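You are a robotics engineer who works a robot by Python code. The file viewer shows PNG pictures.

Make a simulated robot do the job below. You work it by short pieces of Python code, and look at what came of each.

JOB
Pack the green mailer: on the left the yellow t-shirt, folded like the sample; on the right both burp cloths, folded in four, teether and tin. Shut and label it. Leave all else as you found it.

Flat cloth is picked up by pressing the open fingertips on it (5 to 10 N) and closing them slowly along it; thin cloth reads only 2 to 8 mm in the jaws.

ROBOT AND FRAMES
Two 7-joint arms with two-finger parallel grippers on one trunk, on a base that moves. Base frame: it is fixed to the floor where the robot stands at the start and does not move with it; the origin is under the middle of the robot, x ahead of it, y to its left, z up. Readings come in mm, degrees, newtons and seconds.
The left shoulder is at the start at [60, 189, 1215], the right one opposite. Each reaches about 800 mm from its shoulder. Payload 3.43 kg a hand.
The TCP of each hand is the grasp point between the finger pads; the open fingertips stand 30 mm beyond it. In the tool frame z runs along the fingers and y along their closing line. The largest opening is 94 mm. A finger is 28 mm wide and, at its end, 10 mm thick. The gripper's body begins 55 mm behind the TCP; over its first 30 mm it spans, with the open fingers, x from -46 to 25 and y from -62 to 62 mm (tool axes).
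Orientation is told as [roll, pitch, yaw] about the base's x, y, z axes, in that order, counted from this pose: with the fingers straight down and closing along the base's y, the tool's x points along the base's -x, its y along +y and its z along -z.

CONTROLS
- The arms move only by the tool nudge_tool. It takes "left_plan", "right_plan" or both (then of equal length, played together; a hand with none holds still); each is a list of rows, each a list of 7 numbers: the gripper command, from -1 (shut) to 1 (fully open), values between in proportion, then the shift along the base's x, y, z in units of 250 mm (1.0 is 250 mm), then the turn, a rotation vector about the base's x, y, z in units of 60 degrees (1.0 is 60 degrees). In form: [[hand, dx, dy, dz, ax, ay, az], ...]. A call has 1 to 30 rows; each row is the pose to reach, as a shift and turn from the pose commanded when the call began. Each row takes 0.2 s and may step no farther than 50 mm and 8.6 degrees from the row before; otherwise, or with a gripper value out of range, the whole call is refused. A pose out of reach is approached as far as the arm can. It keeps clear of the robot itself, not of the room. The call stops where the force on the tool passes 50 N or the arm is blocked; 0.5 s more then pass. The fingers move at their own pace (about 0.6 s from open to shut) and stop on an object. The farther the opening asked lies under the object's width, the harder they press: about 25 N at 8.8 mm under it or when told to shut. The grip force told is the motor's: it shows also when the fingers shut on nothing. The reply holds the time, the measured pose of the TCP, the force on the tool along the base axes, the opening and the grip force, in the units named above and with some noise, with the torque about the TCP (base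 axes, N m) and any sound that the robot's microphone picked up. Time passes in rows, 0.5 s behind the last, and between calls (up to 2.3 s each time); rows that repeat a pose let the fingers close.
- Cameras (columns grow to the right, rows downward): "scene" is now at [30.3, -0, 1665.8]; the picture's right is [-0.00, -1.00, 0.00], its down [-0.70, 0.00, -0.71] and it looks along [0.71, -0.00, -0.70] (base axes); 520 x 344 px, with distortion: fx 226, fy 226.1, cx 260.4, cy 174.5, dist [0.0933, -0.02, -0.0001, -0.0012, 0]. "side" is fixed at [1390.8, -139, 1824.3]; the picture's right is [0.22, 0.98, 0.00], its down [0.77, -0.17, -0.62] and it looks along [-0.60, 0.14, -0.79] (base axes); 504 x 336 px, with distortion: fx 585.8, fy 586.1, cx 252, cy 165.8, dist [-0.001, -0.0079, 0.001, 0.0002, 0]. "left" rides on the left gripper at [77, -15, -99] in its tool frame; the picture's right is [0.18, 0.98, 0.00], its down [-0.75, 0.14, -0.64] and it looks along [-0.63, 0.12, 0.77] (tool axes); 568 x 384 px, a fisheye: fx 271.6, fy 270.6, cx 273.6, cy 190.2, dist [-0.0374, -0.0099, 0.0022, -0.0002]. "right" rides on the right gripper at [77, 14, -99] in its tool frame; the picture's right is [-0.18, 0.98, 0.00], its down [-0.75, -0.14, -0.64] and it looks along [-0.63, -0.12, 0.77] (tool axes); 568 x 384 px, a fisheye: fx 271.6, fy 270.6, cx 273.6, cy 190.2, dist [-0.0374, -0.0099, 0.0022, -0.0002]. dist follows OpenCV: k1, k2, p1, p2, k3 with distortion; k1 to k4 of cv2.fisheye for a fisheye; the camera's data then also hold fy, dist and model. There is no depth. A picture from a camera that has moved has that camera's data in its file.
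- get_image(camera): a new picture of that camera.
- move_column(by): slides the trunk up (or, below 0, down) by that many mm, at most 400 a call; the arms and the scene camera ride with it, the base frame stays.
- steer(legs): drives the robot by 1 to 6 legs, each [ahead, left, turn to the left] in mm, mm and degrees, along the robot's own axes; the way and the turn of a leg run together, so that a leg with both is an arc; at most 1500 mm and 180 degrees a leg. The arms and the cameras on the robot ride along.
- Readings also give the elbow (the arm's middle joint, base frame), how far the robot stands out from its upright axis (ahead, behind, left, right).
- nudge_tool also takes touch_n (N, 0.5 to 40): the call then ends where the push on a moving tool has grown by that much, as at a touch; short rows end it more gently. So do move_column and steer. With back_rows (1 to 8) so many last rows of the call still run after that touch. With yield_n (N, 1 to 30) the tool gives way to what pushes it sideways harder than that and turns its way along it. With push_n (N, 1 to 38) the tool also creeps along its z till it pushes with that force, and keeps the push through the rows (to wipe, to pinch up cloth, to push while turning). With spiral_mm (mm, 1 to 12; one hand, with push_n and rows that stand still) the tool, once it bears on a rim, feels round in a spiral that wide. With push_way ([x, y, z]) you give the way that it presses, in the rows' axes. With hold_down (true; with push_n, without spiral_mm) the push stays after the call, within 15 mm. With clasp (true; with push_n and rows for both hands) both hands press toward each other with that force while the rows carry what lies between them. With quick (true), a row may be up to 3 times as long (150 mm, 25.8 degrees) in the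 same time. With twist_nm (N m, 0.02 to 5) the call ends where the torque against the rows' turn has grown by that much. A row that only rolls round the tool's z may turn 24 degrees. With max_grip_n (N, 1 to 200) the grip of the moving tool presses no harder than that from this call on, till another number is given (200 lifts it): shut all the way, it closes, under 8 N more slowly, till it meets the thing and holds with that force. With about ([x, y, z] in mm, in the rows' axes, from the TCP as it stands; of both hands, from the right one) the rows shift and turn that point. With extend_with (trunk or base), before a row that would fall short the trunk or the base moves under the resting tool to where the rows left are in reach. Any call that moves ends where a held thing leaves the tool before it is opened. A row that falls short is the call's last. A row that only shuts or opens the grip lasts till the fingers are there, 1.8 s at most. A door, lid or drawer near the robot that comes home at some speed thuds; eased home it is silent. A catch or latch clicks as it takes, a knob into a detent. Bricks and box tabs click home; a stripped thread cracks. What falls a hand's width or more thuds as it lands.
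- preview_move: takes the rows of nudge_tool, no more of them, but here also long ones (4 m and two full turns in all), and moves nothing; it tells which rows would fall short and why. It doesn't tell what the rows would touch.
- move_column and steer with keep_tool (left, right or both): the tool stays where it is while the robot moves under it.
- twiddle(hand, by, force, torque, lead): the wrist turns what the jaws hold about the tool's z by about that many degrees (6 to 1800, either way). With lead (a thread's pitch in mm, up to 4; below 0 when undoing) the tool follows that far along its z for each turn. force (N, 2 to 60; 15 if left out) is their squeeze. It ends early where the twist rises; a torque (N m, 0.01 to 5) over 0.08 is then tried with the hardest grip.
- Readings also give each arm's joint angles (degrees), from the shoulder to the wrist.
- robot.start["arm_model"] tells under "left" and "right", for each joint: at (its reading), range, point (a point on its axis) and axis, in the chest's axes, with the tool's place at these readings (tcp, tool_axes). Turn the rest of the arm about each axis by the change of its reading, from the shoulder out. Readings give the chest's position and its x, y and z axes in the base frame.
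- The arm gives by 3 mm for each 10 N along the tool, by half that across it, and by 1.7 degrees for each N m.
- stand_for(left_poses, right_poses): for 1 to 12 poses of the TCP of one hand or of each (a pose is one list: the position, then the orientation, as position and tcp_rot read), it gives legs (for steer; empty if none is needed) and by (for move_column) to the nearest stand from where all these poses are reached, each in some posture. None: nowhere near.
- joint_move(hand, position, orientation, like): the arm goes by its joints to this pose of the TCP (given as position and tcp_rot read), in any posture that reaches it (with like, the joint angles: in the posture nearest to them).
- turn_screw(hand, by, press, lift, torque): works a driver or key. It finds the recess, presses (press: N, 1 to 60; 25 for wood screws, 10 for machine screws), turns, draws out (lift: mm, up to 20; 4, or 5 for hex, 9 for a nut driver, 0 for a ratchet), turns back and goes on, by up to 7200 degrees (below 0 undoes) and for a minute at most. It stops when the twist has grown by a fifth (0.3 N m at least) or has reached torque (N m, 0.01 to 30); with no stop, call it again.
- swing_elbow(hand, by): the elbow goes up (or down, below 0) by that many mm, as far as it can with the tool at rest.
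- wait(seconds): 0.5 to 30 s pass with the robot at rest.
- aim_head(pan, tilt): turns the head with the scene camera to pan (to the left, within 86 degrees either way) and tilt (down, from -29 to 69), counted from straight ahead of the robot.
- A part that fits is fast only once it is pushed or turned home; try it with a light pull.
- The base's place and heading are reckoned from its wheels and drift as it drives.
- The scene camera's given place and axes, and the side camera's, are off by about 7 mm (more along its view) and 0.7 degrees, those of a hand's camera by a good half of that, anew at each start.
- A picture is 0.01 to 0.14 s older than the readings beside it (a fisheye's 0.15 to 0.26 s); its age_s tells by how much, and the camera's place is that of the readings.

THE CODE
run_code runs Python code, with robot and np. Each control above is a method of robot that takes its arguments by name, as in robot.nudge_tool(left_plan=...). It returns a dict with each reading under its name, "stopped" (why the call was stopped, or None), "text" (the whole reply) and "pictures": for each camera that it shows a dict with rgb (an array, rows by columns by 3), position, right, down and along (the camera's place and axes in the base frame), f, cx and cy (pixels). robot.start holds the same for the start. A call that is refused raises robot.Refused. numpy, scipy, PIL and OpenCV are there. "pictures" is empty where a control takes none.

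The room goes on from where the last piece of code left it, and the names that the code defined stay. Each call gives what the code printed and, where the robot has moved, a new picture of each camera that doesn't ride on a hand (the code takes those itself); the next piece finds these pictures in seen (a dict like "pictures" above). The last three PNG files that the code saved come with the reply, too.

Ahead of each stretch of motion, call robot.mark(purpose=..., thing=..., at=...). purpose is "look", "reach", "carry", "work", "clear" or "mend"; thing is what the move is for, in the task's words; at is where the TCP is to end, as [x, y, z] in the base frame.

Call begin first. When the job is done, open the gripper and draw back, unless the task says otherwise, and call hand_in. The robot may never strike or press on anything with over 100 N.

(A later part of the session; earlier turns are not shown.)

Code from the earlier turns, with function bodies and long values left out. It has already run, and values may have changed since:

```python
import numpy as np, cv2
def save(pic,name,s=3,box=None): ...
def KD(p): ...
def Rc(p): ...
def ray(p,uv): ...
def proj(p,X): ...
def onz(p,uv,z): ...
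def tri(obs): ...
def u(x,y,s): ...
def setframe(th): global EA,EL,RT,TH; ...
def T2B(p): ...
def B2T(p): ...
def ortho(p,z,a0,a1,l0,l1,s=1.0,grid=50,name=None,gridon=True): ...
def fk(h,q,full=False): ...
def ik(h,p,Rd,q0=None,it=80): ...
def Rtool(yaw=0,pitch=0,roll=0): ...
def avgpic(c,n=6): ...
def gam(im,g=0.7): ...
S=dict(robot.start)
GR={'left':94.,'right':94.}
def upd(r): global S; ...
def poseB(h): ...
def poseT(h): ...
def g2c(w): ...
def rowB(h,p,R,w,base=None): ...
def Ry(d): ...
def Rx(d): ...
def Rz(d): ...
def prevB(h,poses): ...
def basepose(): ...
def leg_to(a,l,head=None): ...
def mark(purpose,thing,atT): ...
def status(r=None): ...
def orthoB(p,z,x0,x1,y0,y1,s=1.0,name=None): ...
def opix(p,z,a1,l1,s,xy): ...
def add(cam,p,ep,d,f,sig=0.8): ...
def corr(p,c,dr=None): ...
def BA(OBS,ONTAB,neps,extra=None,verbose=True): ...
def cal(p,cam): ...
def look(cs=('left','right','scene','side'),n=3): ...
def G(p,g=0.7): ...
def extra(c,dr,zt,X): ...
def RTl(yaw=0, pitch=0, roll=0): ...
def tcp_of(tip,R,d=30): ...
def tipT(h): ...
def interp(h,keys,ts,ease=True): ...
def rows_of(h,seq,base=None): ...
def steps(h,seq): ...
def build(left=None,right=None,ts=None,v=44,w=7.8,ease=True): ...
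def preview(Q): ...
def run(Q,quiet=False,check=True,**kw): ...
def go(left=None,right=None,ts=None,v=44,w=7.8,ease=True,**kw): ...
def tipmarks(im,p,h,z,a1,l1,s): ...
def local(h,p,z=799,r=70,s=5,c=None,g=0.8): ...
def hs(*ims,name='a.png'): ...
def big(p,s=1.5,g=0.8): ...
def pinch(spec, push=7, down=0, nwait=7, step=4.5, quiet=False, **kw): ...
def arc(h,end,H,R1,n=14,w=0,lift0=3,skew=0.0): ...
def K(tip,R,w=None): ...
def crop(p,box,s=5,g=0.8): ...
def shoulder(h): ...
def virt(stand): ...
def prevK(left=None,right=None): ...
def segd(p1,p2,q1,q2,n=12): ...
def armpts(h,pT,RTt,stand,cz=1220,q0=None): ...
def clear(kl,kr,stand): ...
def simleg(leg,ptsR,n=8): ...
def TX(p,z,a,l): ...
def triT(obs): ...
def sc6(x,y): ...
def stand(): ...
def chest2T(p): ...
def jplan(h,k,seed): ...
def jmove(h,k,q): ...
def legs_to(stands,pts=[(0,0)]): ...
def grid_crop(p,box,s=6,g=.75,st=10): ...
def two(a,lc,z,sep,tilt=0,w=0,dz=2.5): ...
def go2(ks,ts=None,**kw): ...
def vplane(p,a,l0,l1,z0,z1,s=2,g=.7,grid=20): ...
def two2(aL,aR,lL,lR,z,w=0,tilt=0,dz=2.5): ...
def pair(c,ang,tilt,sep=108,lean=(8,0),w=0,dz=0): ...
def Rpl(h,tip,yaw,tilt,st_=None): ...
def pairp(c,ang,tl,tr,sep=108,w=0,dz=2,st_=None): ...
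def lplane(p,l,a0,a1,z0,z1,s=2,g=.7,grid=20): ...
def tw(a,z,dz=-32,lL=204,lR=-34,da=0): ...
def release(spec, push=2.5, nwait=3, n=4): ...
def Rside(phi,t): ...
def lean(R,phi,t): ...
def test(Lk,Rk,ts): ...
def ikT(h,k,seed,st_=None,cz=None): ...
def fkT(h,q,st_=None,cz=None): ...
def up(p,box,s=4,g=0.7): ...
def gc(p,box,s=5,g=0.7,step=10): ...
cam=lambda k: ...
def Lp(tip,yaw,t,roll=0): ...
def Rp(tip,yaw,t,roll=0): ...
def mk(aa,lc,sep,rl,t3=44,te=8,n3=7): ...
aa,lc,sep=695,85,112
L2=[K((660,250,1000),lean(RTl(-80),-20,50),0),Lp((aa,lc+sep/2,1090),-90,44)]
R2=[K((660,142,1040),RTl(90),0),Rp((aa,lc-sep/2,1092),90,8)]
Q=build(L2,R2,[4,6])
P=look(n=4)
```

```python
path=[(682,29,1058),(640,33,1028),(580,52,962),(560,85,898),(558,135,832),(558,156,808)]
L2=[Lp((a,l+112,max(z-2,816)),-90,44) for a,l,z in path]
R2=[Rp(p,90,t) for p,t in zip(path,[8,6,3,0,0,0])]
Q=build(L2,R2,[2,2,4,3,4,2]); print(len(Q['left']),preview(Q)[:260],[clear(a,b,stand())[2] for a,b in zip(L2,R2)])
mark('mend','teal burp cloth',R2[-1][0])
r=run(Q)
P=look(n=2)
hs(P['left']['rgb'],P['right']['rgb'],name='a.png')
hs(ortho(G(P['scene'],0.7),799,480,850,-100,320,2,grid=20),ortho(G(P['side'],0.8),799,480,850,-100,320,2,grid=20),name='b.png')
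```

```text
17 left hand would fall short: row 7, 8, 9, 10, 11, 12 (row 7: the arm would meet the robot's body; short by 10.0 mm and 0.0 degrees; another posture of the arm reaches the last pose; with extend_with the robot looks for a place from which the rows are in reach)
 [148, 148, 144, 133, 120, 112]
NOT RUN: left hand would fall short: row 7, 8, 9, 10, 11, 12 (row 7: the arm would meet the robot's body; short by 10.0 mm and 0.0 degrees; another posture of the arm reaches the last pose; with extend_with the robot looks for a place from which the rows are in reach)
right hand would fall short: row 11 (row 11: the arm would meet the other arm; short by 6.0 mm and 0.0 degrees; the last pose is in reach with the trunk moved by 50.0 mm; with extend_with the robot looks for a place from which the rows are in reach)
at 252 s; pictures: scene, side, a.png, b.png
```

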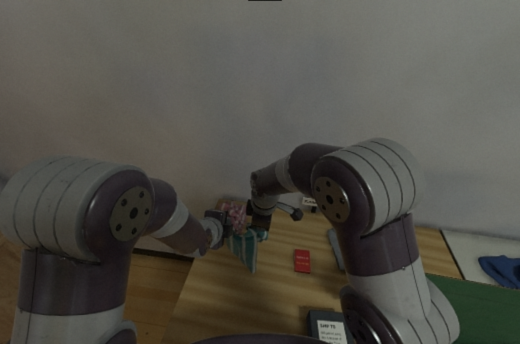

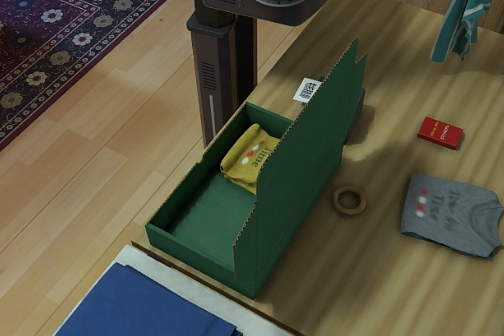

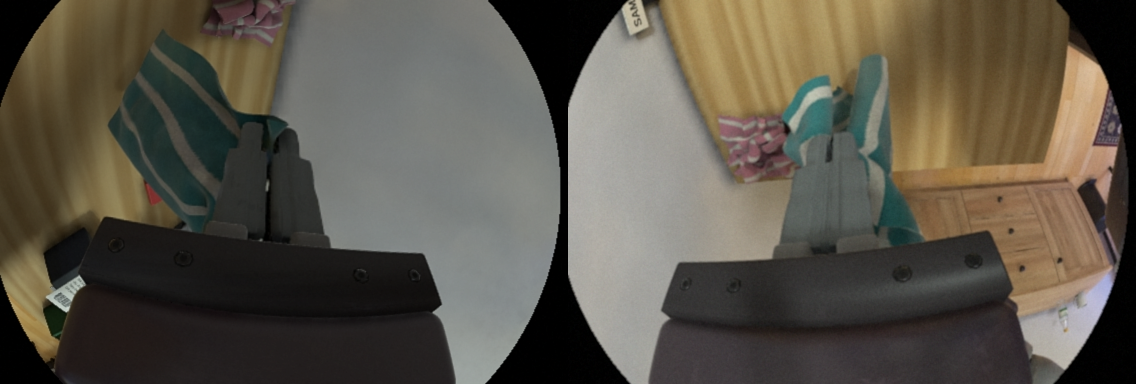

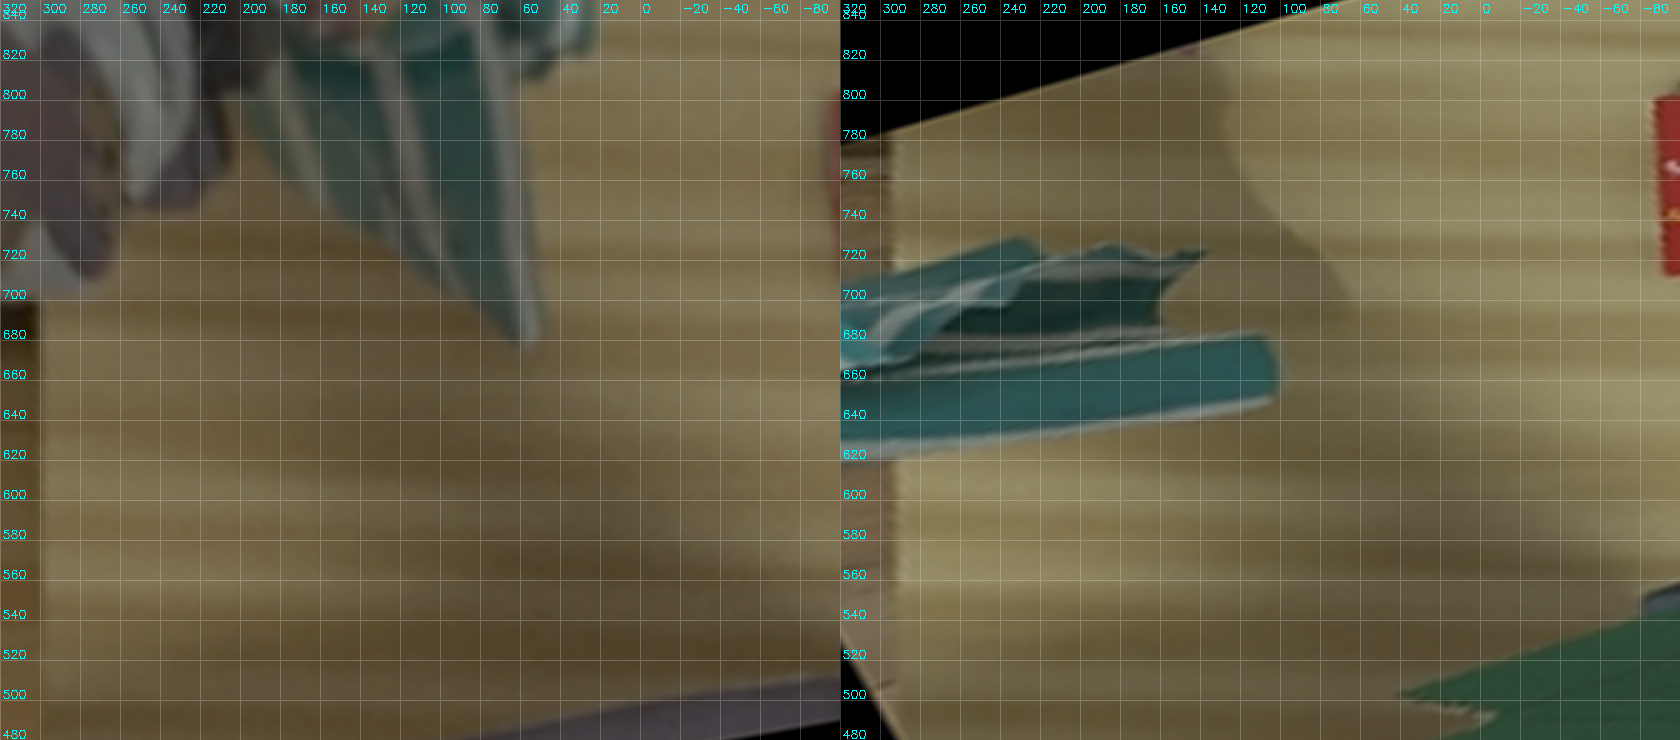

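```python
status()
```

```text
left T [ 674.6  141.2 1111.3] rpy [ 43.9  -1.5 -90.9] z-axis [ 0.69 -0.03 -0.72] F [-0.3 -1.8  0.2] w 6.6 gf 3.1 q [-12   2  27 135   0 -28 -88]
right T [ 691.6   25.6 1122.2] rpy [-6.7 -4.7 90.4] z-axis [ 0.12  0.08 -0.99] F [ 0.2  0.6 -0.4] w 1.6 gf 24.6 q [-28  24   0 114  -1  34 -52]
base [283.  -40.7] 10.2 chest z 1229.3 t 247.8
at 252 s; pictures: none, as the robot has not moved
```

```python
S1=(20,-20,30)
legs,tr=legs_to([(120,-58,10.2),S1],[(0,0),(438,106),(418,-4)])
print(np.round(legs,1)); print(np.round(tr).reshape(len(tr),-1))
f=virt(S1)
def LpS(tip,yaw,t,st_,w=0): return K(tip,Rpl('left',tip,yaw,-t,st_),w)
def RpS(tip,yaw,t,st_,w=0): return K(tip,Rpl('right',tip,yaw,-t,st_),w)
path=[(385,45,1085),(392,45,1050),(435,45,1036),(530,45,935),(640,45,815)]
L2=[LpS((a,l+112,z),-90,40,S1) for a,l,z in path]
R2=[RpS(p,90,t,S1) for p,t in zip(path,[5,5,5,10,15])]
print(prevK([f(k) for k in L2],[f(k) for k in R2])[:400]); print([clear(a,b,S1)[:3] for a,b in zip(L2,R2)])
```

```text
[[-163.5   11.8    0. ]
 [ -81.3   70.4   19.8]]
[[283. -41. 695. 141. 695.  29.]
 [242. -45. 655. 137. 654.  25.]
 [202. -49. 614. 133. 614.  21.]
 [161. -54. 573. 128. 573.  16.]
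 [120. -58. 532. 124. 532.  12.]
 [120. -58. 532. 124. 532.  12.]
 [ 96. -45. 491. 171. 501.  60.]
 [ 72. -35. 447. 215. 466. 105.]
 [ 46. -26. 398. 255. 427. 147.]
 [ 20. -20. 346. 291. 384. 186.]]
every row is in reach
[(0, 0, 143), (0, 0, 143), (0, 0, 141), (0, 0, 140), (0, 0, 137)]
at 252 s; pictures: scene, side
```

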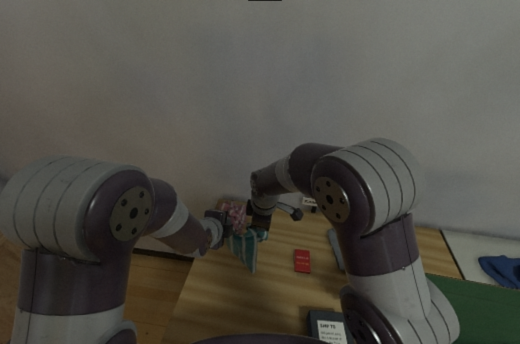

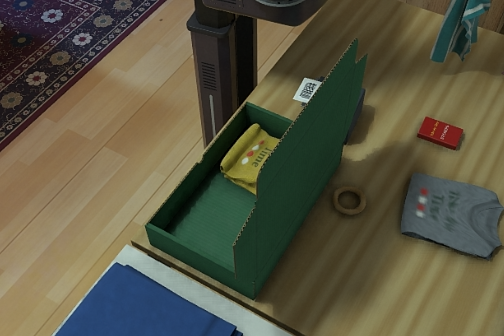

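```python
mark('mend','teal burp cloth',(384,186,1122))
r=upd(robot.steer(legs=legs)); status(r)
P=look(n=2)
hs(P['left']['rgb'],P['right']['rgb'],name='a.png')
hs(ortho(G(P['scene'],0.7),799,280,850,-350,340,1.4,grid=50),ortho(G(P['side'],0.8),799,280,850,-350,340,1.4,grid=50),name='b.png')
```

```text
| stops so far: 1
left T [ 330.5  282.6 1112.2] rpy [ 43.8  -1.1 -71.3] z-axis [ 0.66  0.21 -0.72] F [ 0.7 -1.7  0.3] w 6.6 gf 3.2 q [-13   2  26 135   1 -28 -89]
right T [ 384.8  179.7 1122.6] rpy [ -6.6  -4.9 109.9] z-axis [ 0.08  0.12 -0.99] F [-0.2  0.4 -0.4] w 1.6 gf 24.8 q [-27  24   0 114   0  34 -52]
base [ 21.8 -23.4] 29.5 chest z 1229.1 t 255.4
at 258 s; pictures: scene, side, a.png, b.png
```

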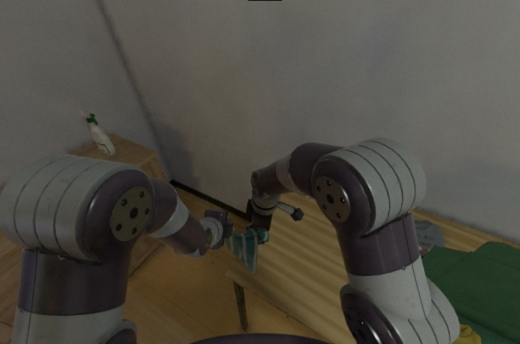

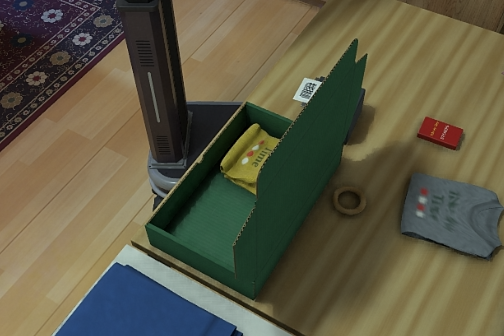

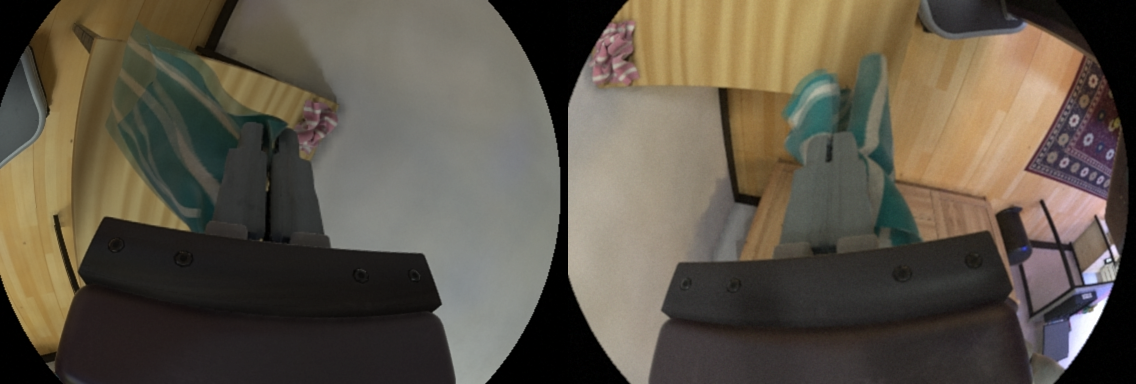

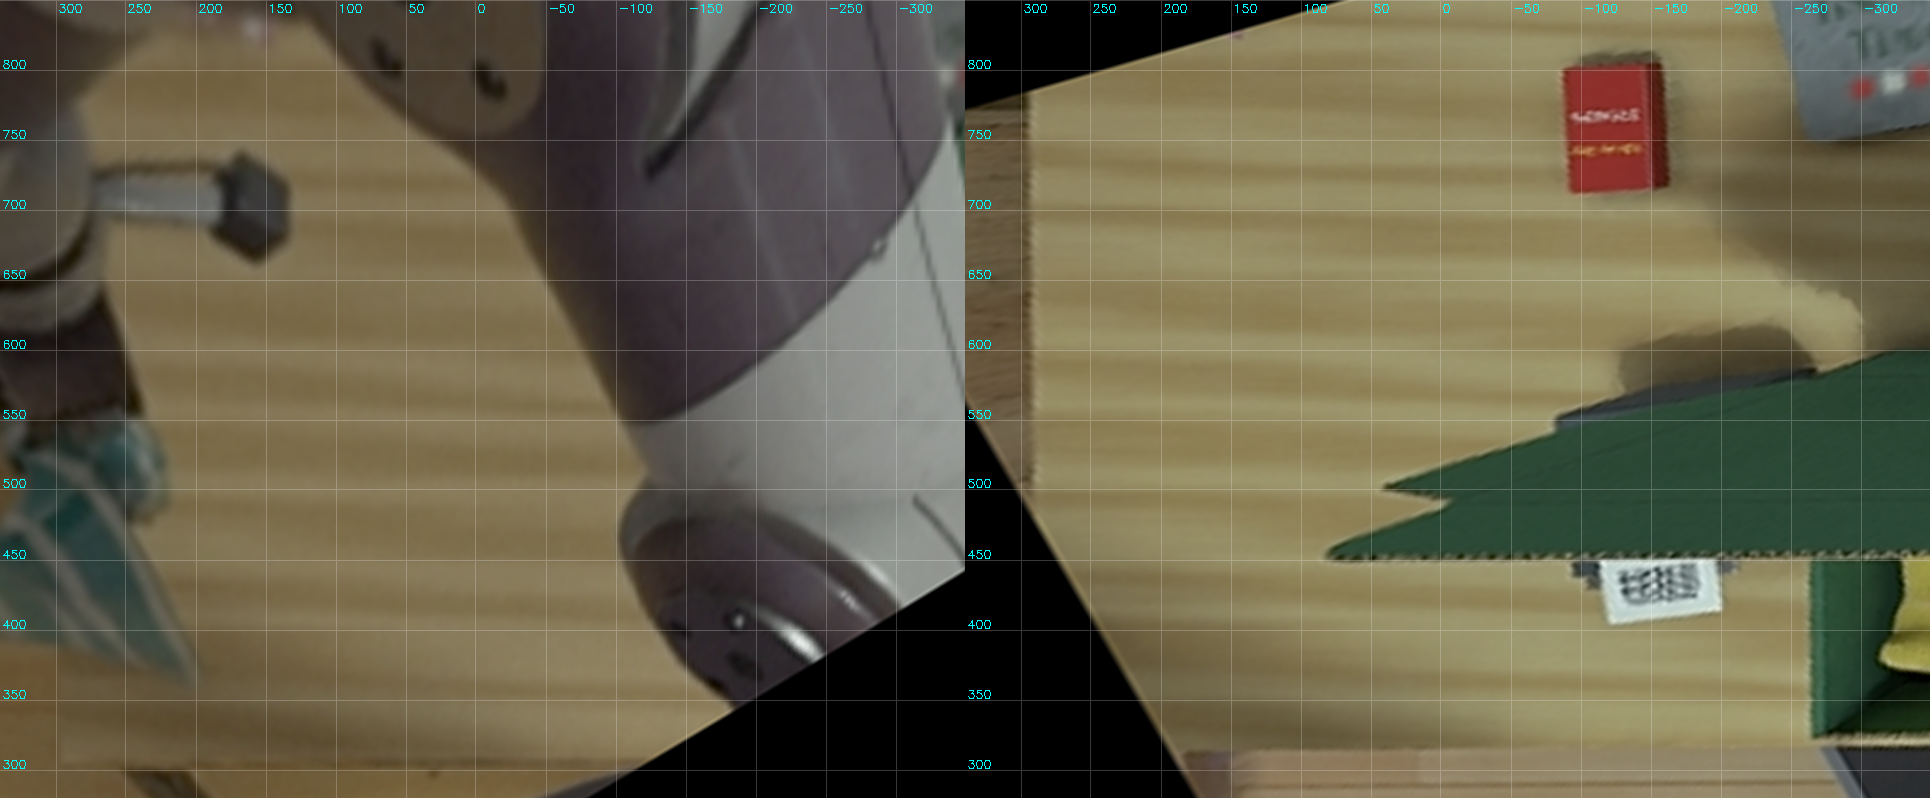

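```python
path=[(362,20,1080),(368,-20,1048),(400,-27,1032),(500,-27,930),(615,-27,815)]
L2=[Lp((a,l+112,z),-90,t) for (a,l,z),t in zip(path,[42,42,40,32,24])]
R2=[Rp(p,90,t) for p,t in zip(path,[5,5,5,5,5])]
Q=build(L2,R2,[4,2,2,4,5]); print(len(Q['left']),preview(Q)[:360],[clear(a,b,stand())[2] for a,b in zip(L2,R2)])
mark('mend','teal burp cloth',R2[-1][0])
r=run(Q)
P=look(n=2)
hs(P['left']['rgb'],P['right']['rgb'],name='a.png')
hs(ortho(G(P['scene'],0.7),799,280,720,-180,220,2,grid=20),ortho(G(P['side'],0.8),799,280,720,-180,220,2,grid=20),name='b.png')
```

```text
18 every row is in reach [149, 154, 150, 138, 128]
rows 18
  | left joints allow a turn about the tool's z of: [90.0, -250.0]
  | right joints allow a turn about the tool's z of: [240.0, -90.0]
  | stops so far: 1
left T [603.6  86.4 842.1] rpy [ 23.8  -3.  -90.6] z-axis [ 0.4  -0.05 -0.91] F [ 0.1 -0.6  0.4] w 6.6 gf 3.2 q [-38  96 -10  46  -1  24 -81]
right T [613.1 -27.7 845.1] rpy [-4.7 -1.3 90.4] z-axis [ 0.08  0.02 -1.  ] F [-0.1 -0.1 -0.3] w 1.6 gf 24.7 q [ 14  63  20  74   0  18 -74]
base [ 21.7 -23.5] 29.5 chest z 1228.2 t 264.9
at 265 s; pictures: scene, side, a.png, b.png
```

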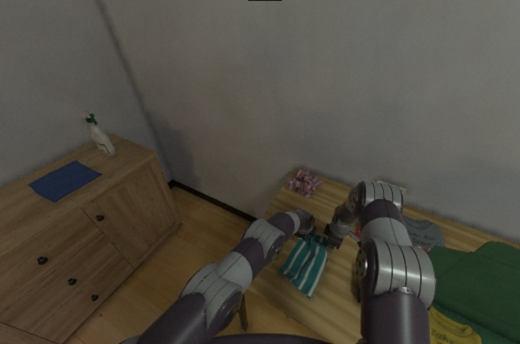

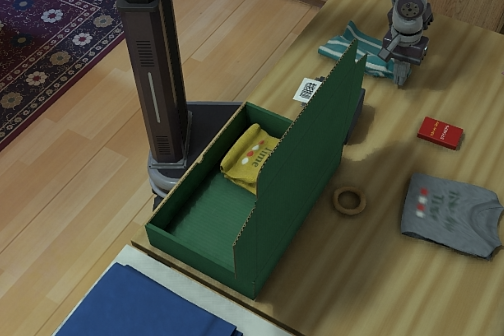

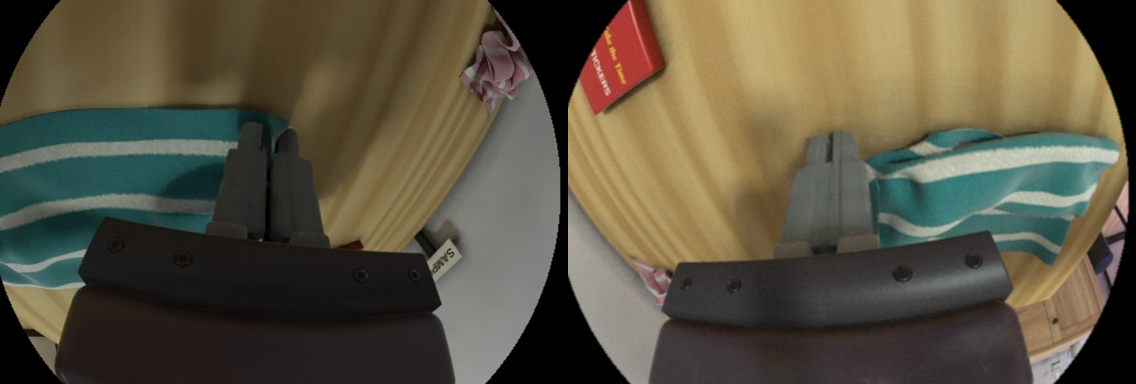

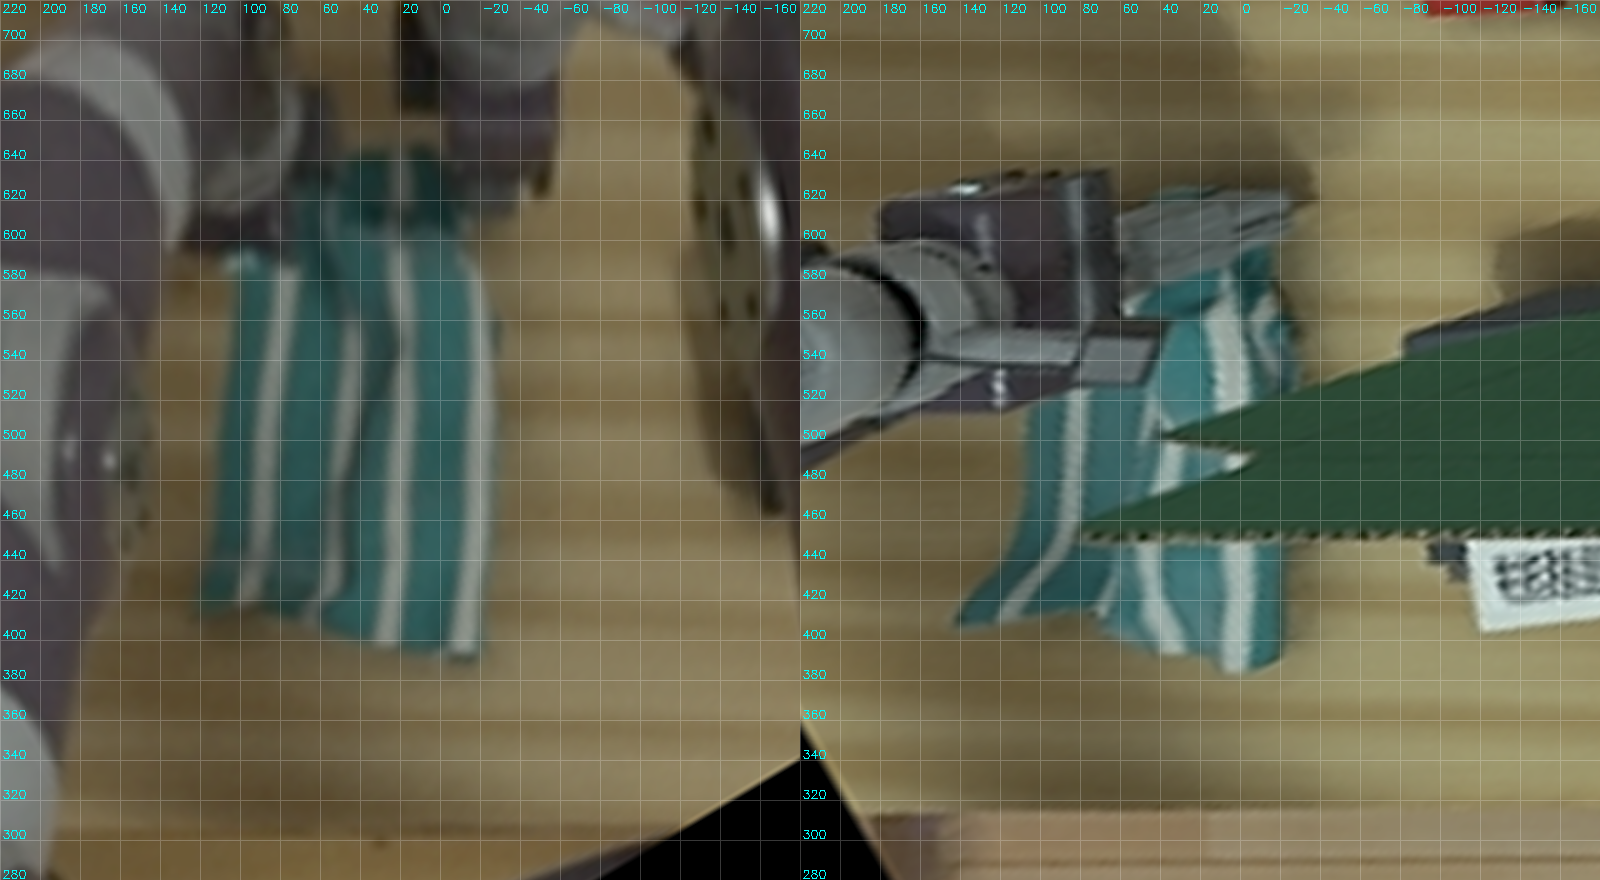

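```python
Lk=[Lp((618,85,806),-90,24)[:2]+(0,),Lp((622,85,806),-90,24)[:2]+(26,),Lp((650,87,818),-90,26)[:2]+(30,),Lp((600,125,880),-70,18)[:2]+(32,),Lp((490,120,890),-25,5)[:2]+(32,),K((425,100,860),RTl(0),32)]
Rk=[Rp((616,-27,810),90,5),Rp((617,-27,810),90,5)[:2]+(22,),Rp((632,-30,830),90,5)[:2]+(26,),Rp((635,-30,880),110,4)[:2]+(30,),Rp((625,35,890),155,2)[:2]+(32,),K((612,82,865),RTl(179),32)]
Q=build(Lk,Rk,[1,2,2,3,4,3]); print(len(Q['left']),preview(Q)[:360],[clear(a,b,stand())[2] for a,b in zip(Lk,Rk)])
mark('mend','teal burp cloth',Rk[-1][0])
r=run(Q)
P=look(n=2)
hs(P['left']['rgb'],P['right']['rgb'],name='a.png')
hs(ortho(G(P['scene'],0.7),799,340,700,-80,200,2.3,grid=20),ortho(G(P['side'],0.8),799,340,700,-80,200,2.3,grid=20),name='b.png')
hs(local('left',P['left'],799,80,4),local('right',P['right'],799,80,4),name='c.png')
```

```text
21 left hand would fall short: row 5 (row 5: the arm is stretched; short by 16.0 mm and 1.0 degrees; another posture of the arm reaches the last pose; with extend_with the robot looks for a place from which the rows are in reach) [127, 127, 133, 172, 161, 158]
NOT RUN: left hand would fall short: row 5 (row 5: the arm is stretched; short by 16.0 mm and 1.0 degrees; another posture of the arm reaches the last pose; with extend_with the robot looks for a place from which the rows are in reach)
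at 265 s; pictures: scene, side, a.png, b.png, c.png
```

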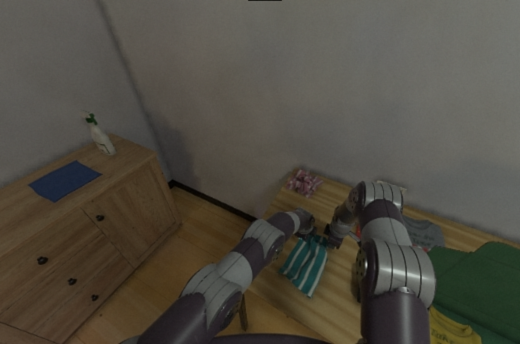

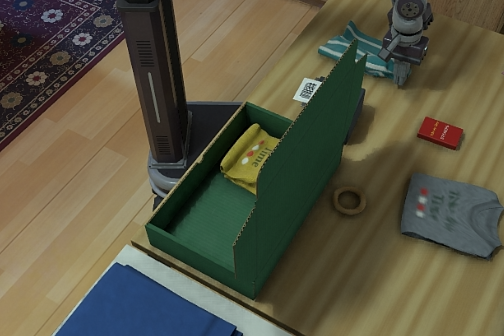

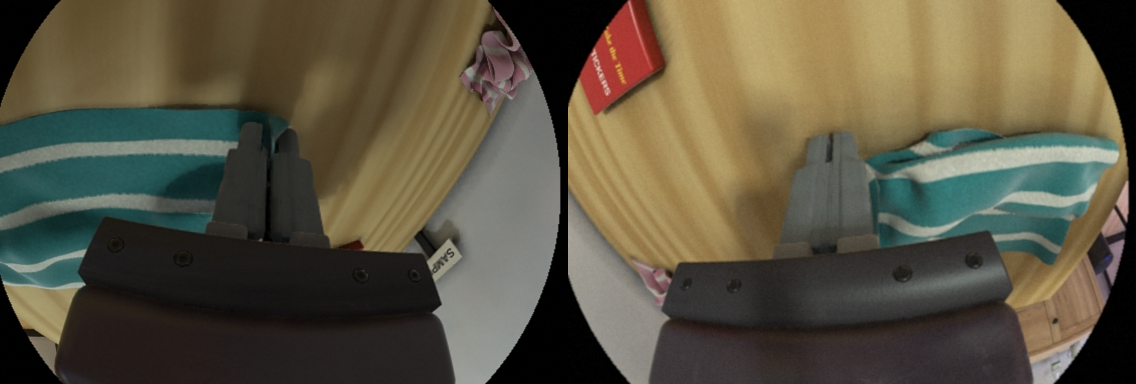

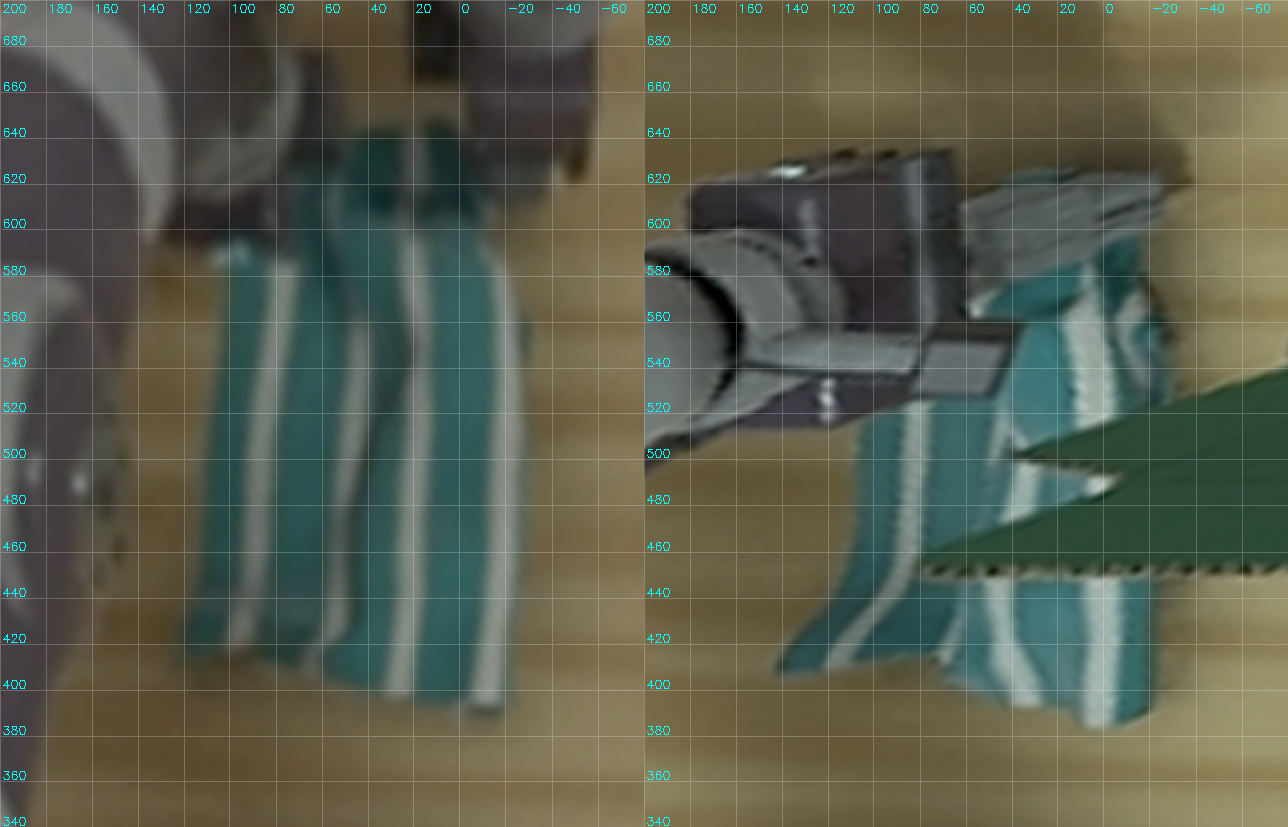

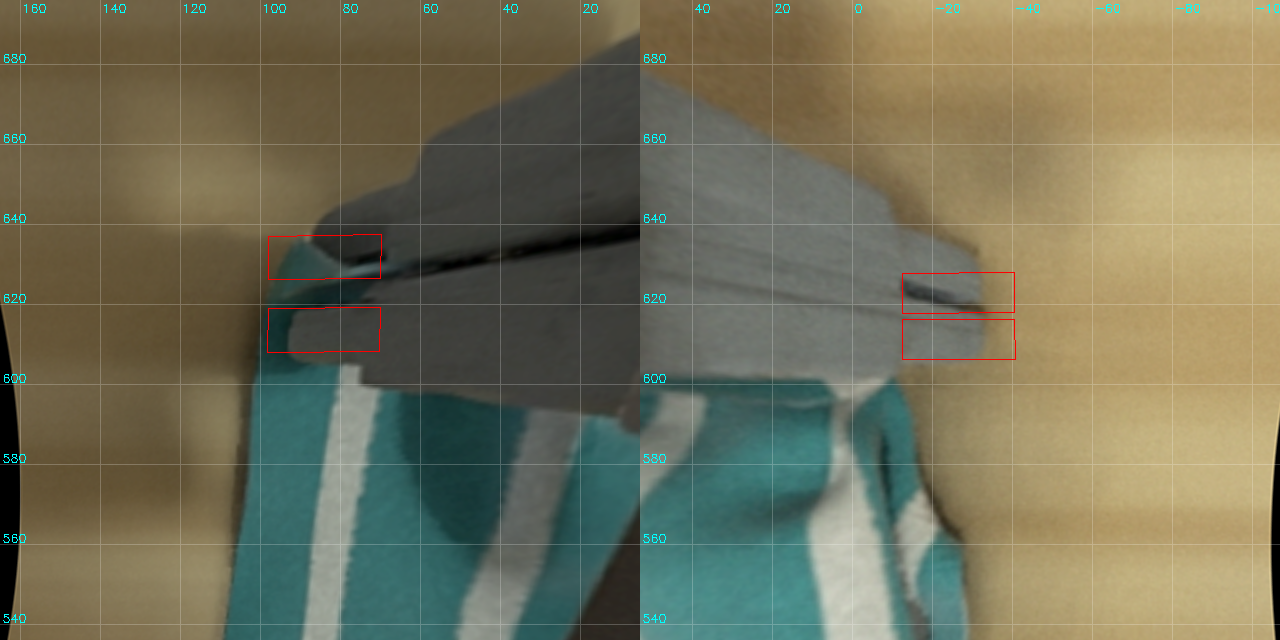

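```python
def W(k,w): return (k[0],k[1],w)
Lk=[Lp((618,85,807),-90,25),W(Lp((622,85,807),-90,27),26),W(Lp((644,87,820),-90,33),30),W(Lp((600,125,880),-70,20),32),W(Lp((490,125,890),-25,5),32),K((425,100,865),RTl(0),32)]
Q=build(Lk,Rk,[1,2,2,3,4,3]); print(len(Q['left']),preview(Q)[:360],[clear(a,b,stand())[2] for a,b in zip(Lk,Rk)])
r=run(Q)
if r:
  P=look(n=2)
  hs(P['left']['rgb'],P['right']['rgb'],name='a.png')
  hs(ortho(G(P['scene'],0.7),799,340,700,-80,200,2.3,grid=20),ortho(G(P['side'],0.8),799,340,700,-80,200,2.3,grid=20),name='b.png')
  hs(local('left',P['left'],799,80,4),local('right',P['right'],799,80,4),name='c.png')
```

```text
21 every row is in reach [128, 129, 138, 174, 164, 157]
rows 21
  | left joints allow a turn about the tool's z of: [180.0, -160.0]
  | right joints allow a turn about the tool's z of: [320.0, -20.0]
  | stops so far: 1
left T [425.2 100.1 895.6] rpy [ 0.1  0.2 -0. ] z-axis [-0.  0. -1.] F [-0.2  0.1 -0.1] w 32.8 gf 0.0 q [-39  64   2  89   0  25  10]
right T [611.6  81.9 894.3] rpy [-1.000e-01 -2.000e-01  1.787e+02] z-axis [-0.  0. -1.] F [ 0.1 -0.   0.2] w 32.5 gf 0.1 q [   2   66   12   64    0   38 -151]
base [ 21.7 -23.5] 29.5 chest z 1228.2 t 269.7
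at 270 s; pictures: scene, side, a.png, b.png, c.png
```

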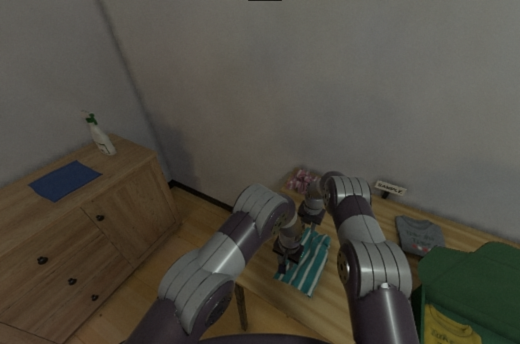

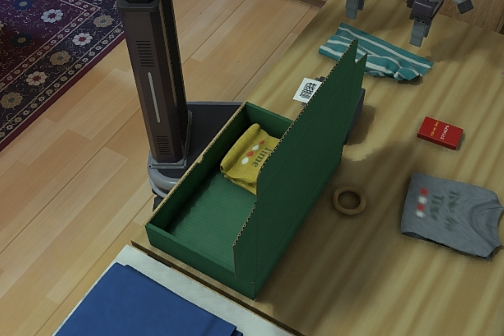

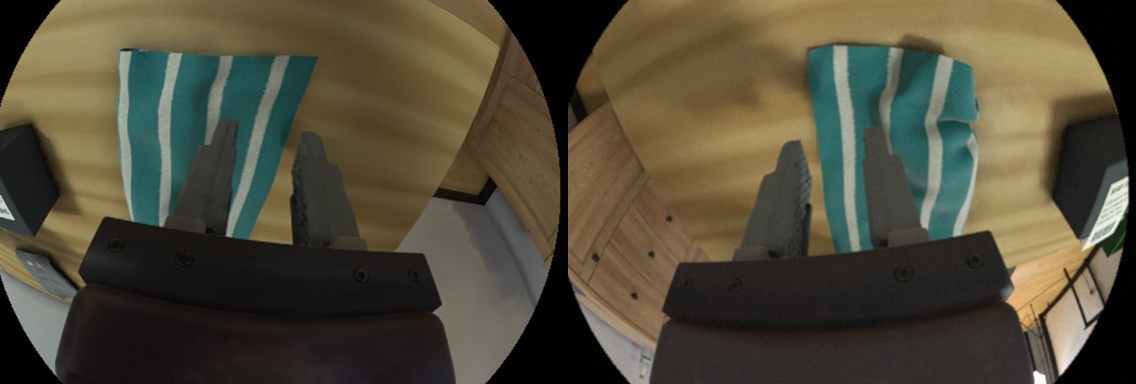

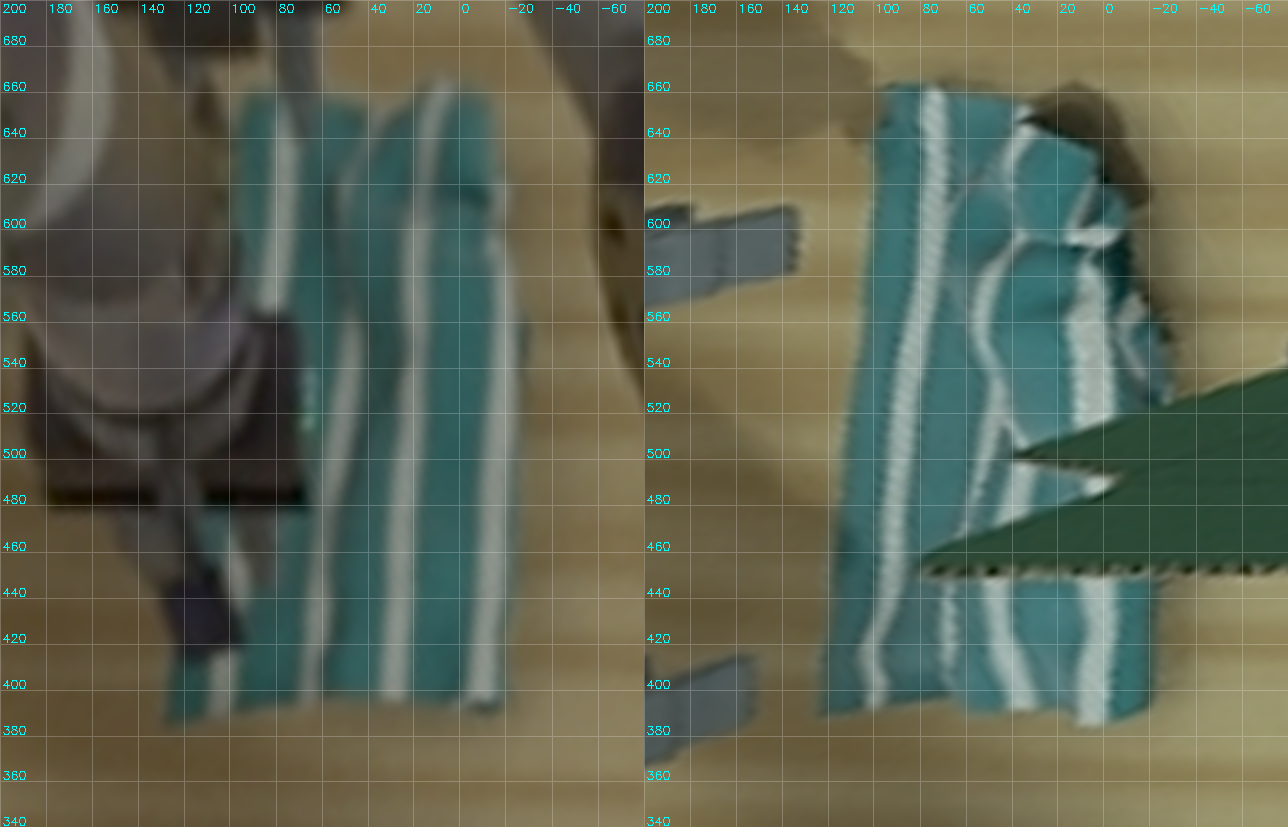

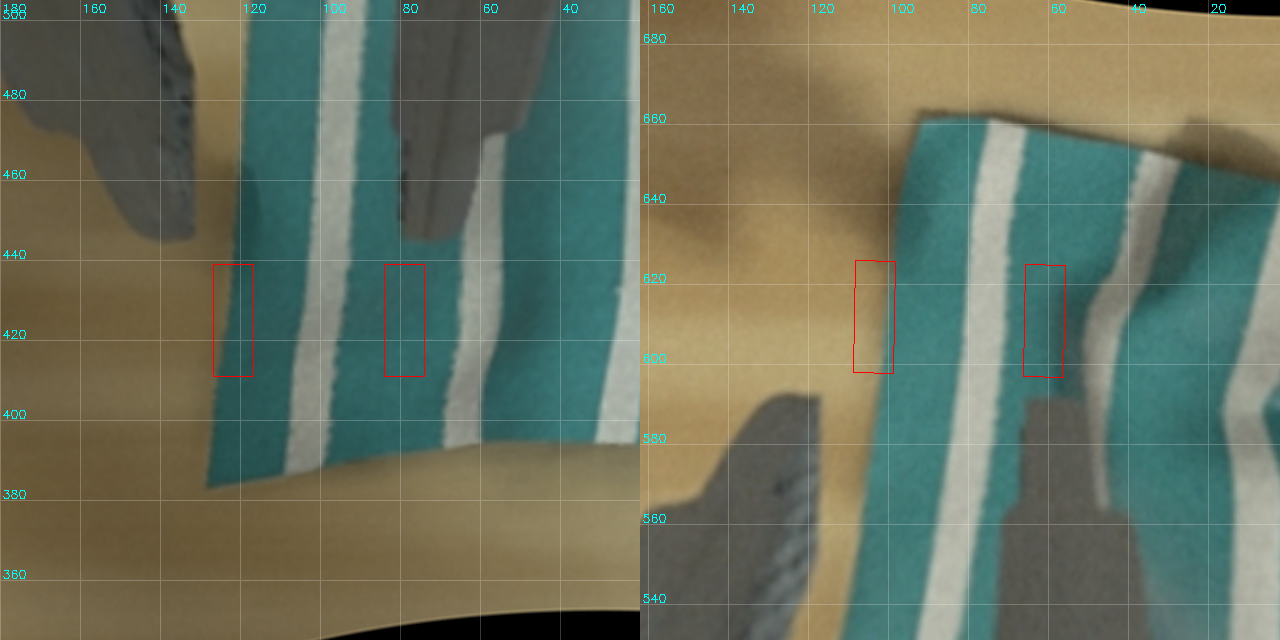

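```python
mark('mend','teal burp cloth',(641,69,830))
r=go2([(K((407,99,814),RTl(-5),33),K((641,69,817),RTl(171),33))],[4],quiet=True)
GR['left']=GR['right']=33
r=pinch({'left':((0,0,0),None),'right':((0,0,0),None)},push=8,nwait=7,step=3.8)
P=look(('left','right'),2)
hs(local('left',P['left'],799,60,5),local('right',P['right'],799,60,5),name='c.png')
print(tipT('left'),tipT('right'))
```

```text
rows 17
  | left joints allow a turn about the tool's z of: [180.0, -170.0]
  | right joints allow a turn about the tool's z of: [310.0, -20.0]
  | stops so far: 1
left T [407.5  98.9 828.8] rpy [-0.  -0.2 -5.1] z-axis [ 0. -0. -1.] F [-1.4  0.3  7.6] w 2.6 gf 21.3 q [-40  72   6  85   0  18   5]
right T [641.9  69.9 830.6] rpy [ -0.3   0.2 171. ] z-axis [ 0.  0. -1.] F [ 0.3 -0.7  5.4] w 2.5 gf 23.9 q [   4   82    8   48    0   41 -146]
base [ 21.7 -23.5] 29.5 chest z 1228.4 t 276.2
[407.61200609  98.89005162 798.80018277] [641.99283367  70.08186253 800.600594  ]
at 276 s; pictures: scene, side, c.png
```

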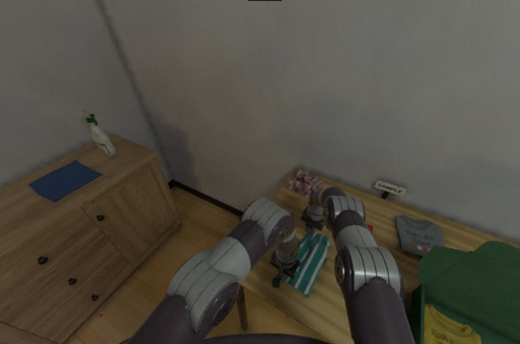

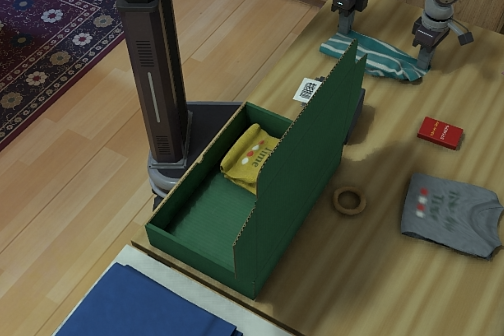

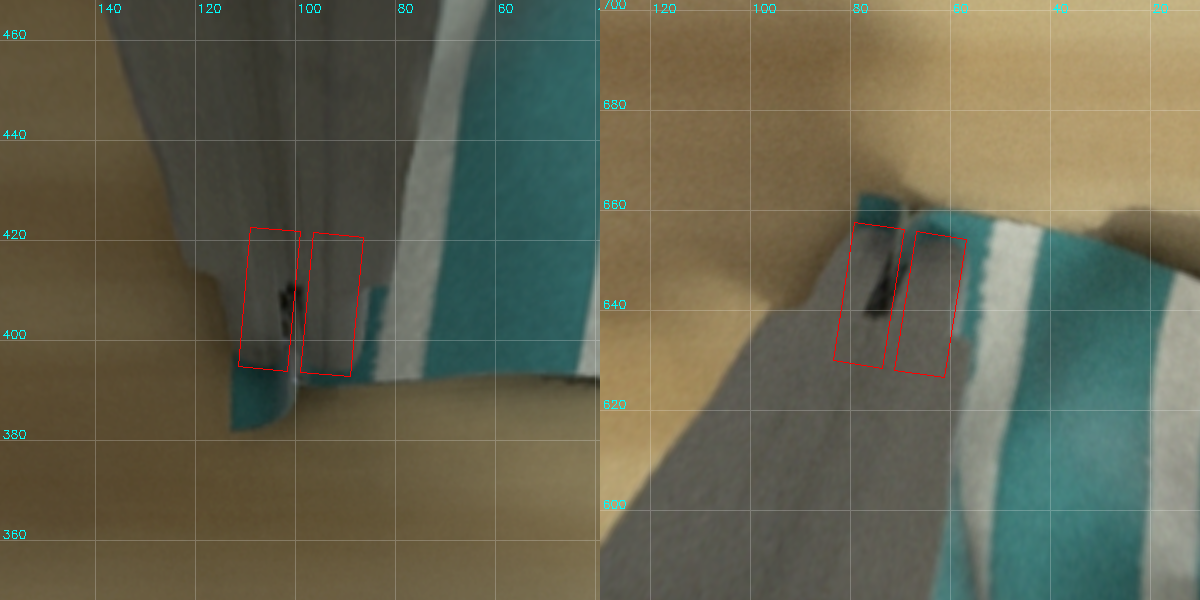

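```python
def nf(a,l,z,sep=239,yaw=0,dl=0,tl=0,tr=0): return K((a,l,z),Rpl('left',(a,l,z),yaw,-tl),0),K((a+sep,l+dl,z+2),Rpl('right',(a+sep,l+dl,z),179+yaw,-tr),0)
ks=[nf(398,108,890,237,-5,-24),nf(345,165,1020,238,-2,-10,0,3),nf(298,215,1068,240,0,0,0,5)]
Q=build([k[0] for k in ks],[k[1] for k in ks],[4,4,4]); print(len(Q['left']),preview(Q)[:360],[clear(a,b,stand())[2] for a,b in ks])
mark('work','teal burp cloth',ks[-1][1][0])
r=run(Q)
if r:
  P=look(n=2)
  hs(P['left']['rgb'],P['right']['rgb'],name='a.png')
  hs(lplane(P['scene'],215,240,600,780,1100,2.5),crop(P['side'],(330,0,450,100),7,0.7),name='b.png')
  hs(ortho(G(P['left'],0.7),798,260,380,-50,320,2.4,grid=20),ortho(G(P['scene'],0.7),798,260,380,-50,320,2.4,grid=20),name='c.png')
```

```text
13 every row is in reach [171, 180, 187]
rows 13
  | left joints allow a turn about the tool's z of: [160.0, -180.0]
  | right joints allow a turn about the tool's z of: [300.0, -30.0]
  | stops so far: 1
left T [ 297.2  215.5 1093.7] rpy [-0.1 -0.2  0.1] z-axis [ 0. -0. -1.] F [-0.1  0.2 -0.2] w 2.6 gf 22.3 q [-22  18   5 125   0  31  -8]
right T [ 535.2  212.5 1096.1] rpy [ -3.2   3.5 178.9] z-axis [ 0.06  0.05 -1.  ] F [-0.1 -0.1 -0.5] w 2.5 gf 23.4 q [ -16   43    8   72    0   53 -134]
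base [ 21.7 -23.5] 29.5 chest z 1228.2 t 279.9
at 281 s; pictures: scene, side, a.png, b.png, c.png
```

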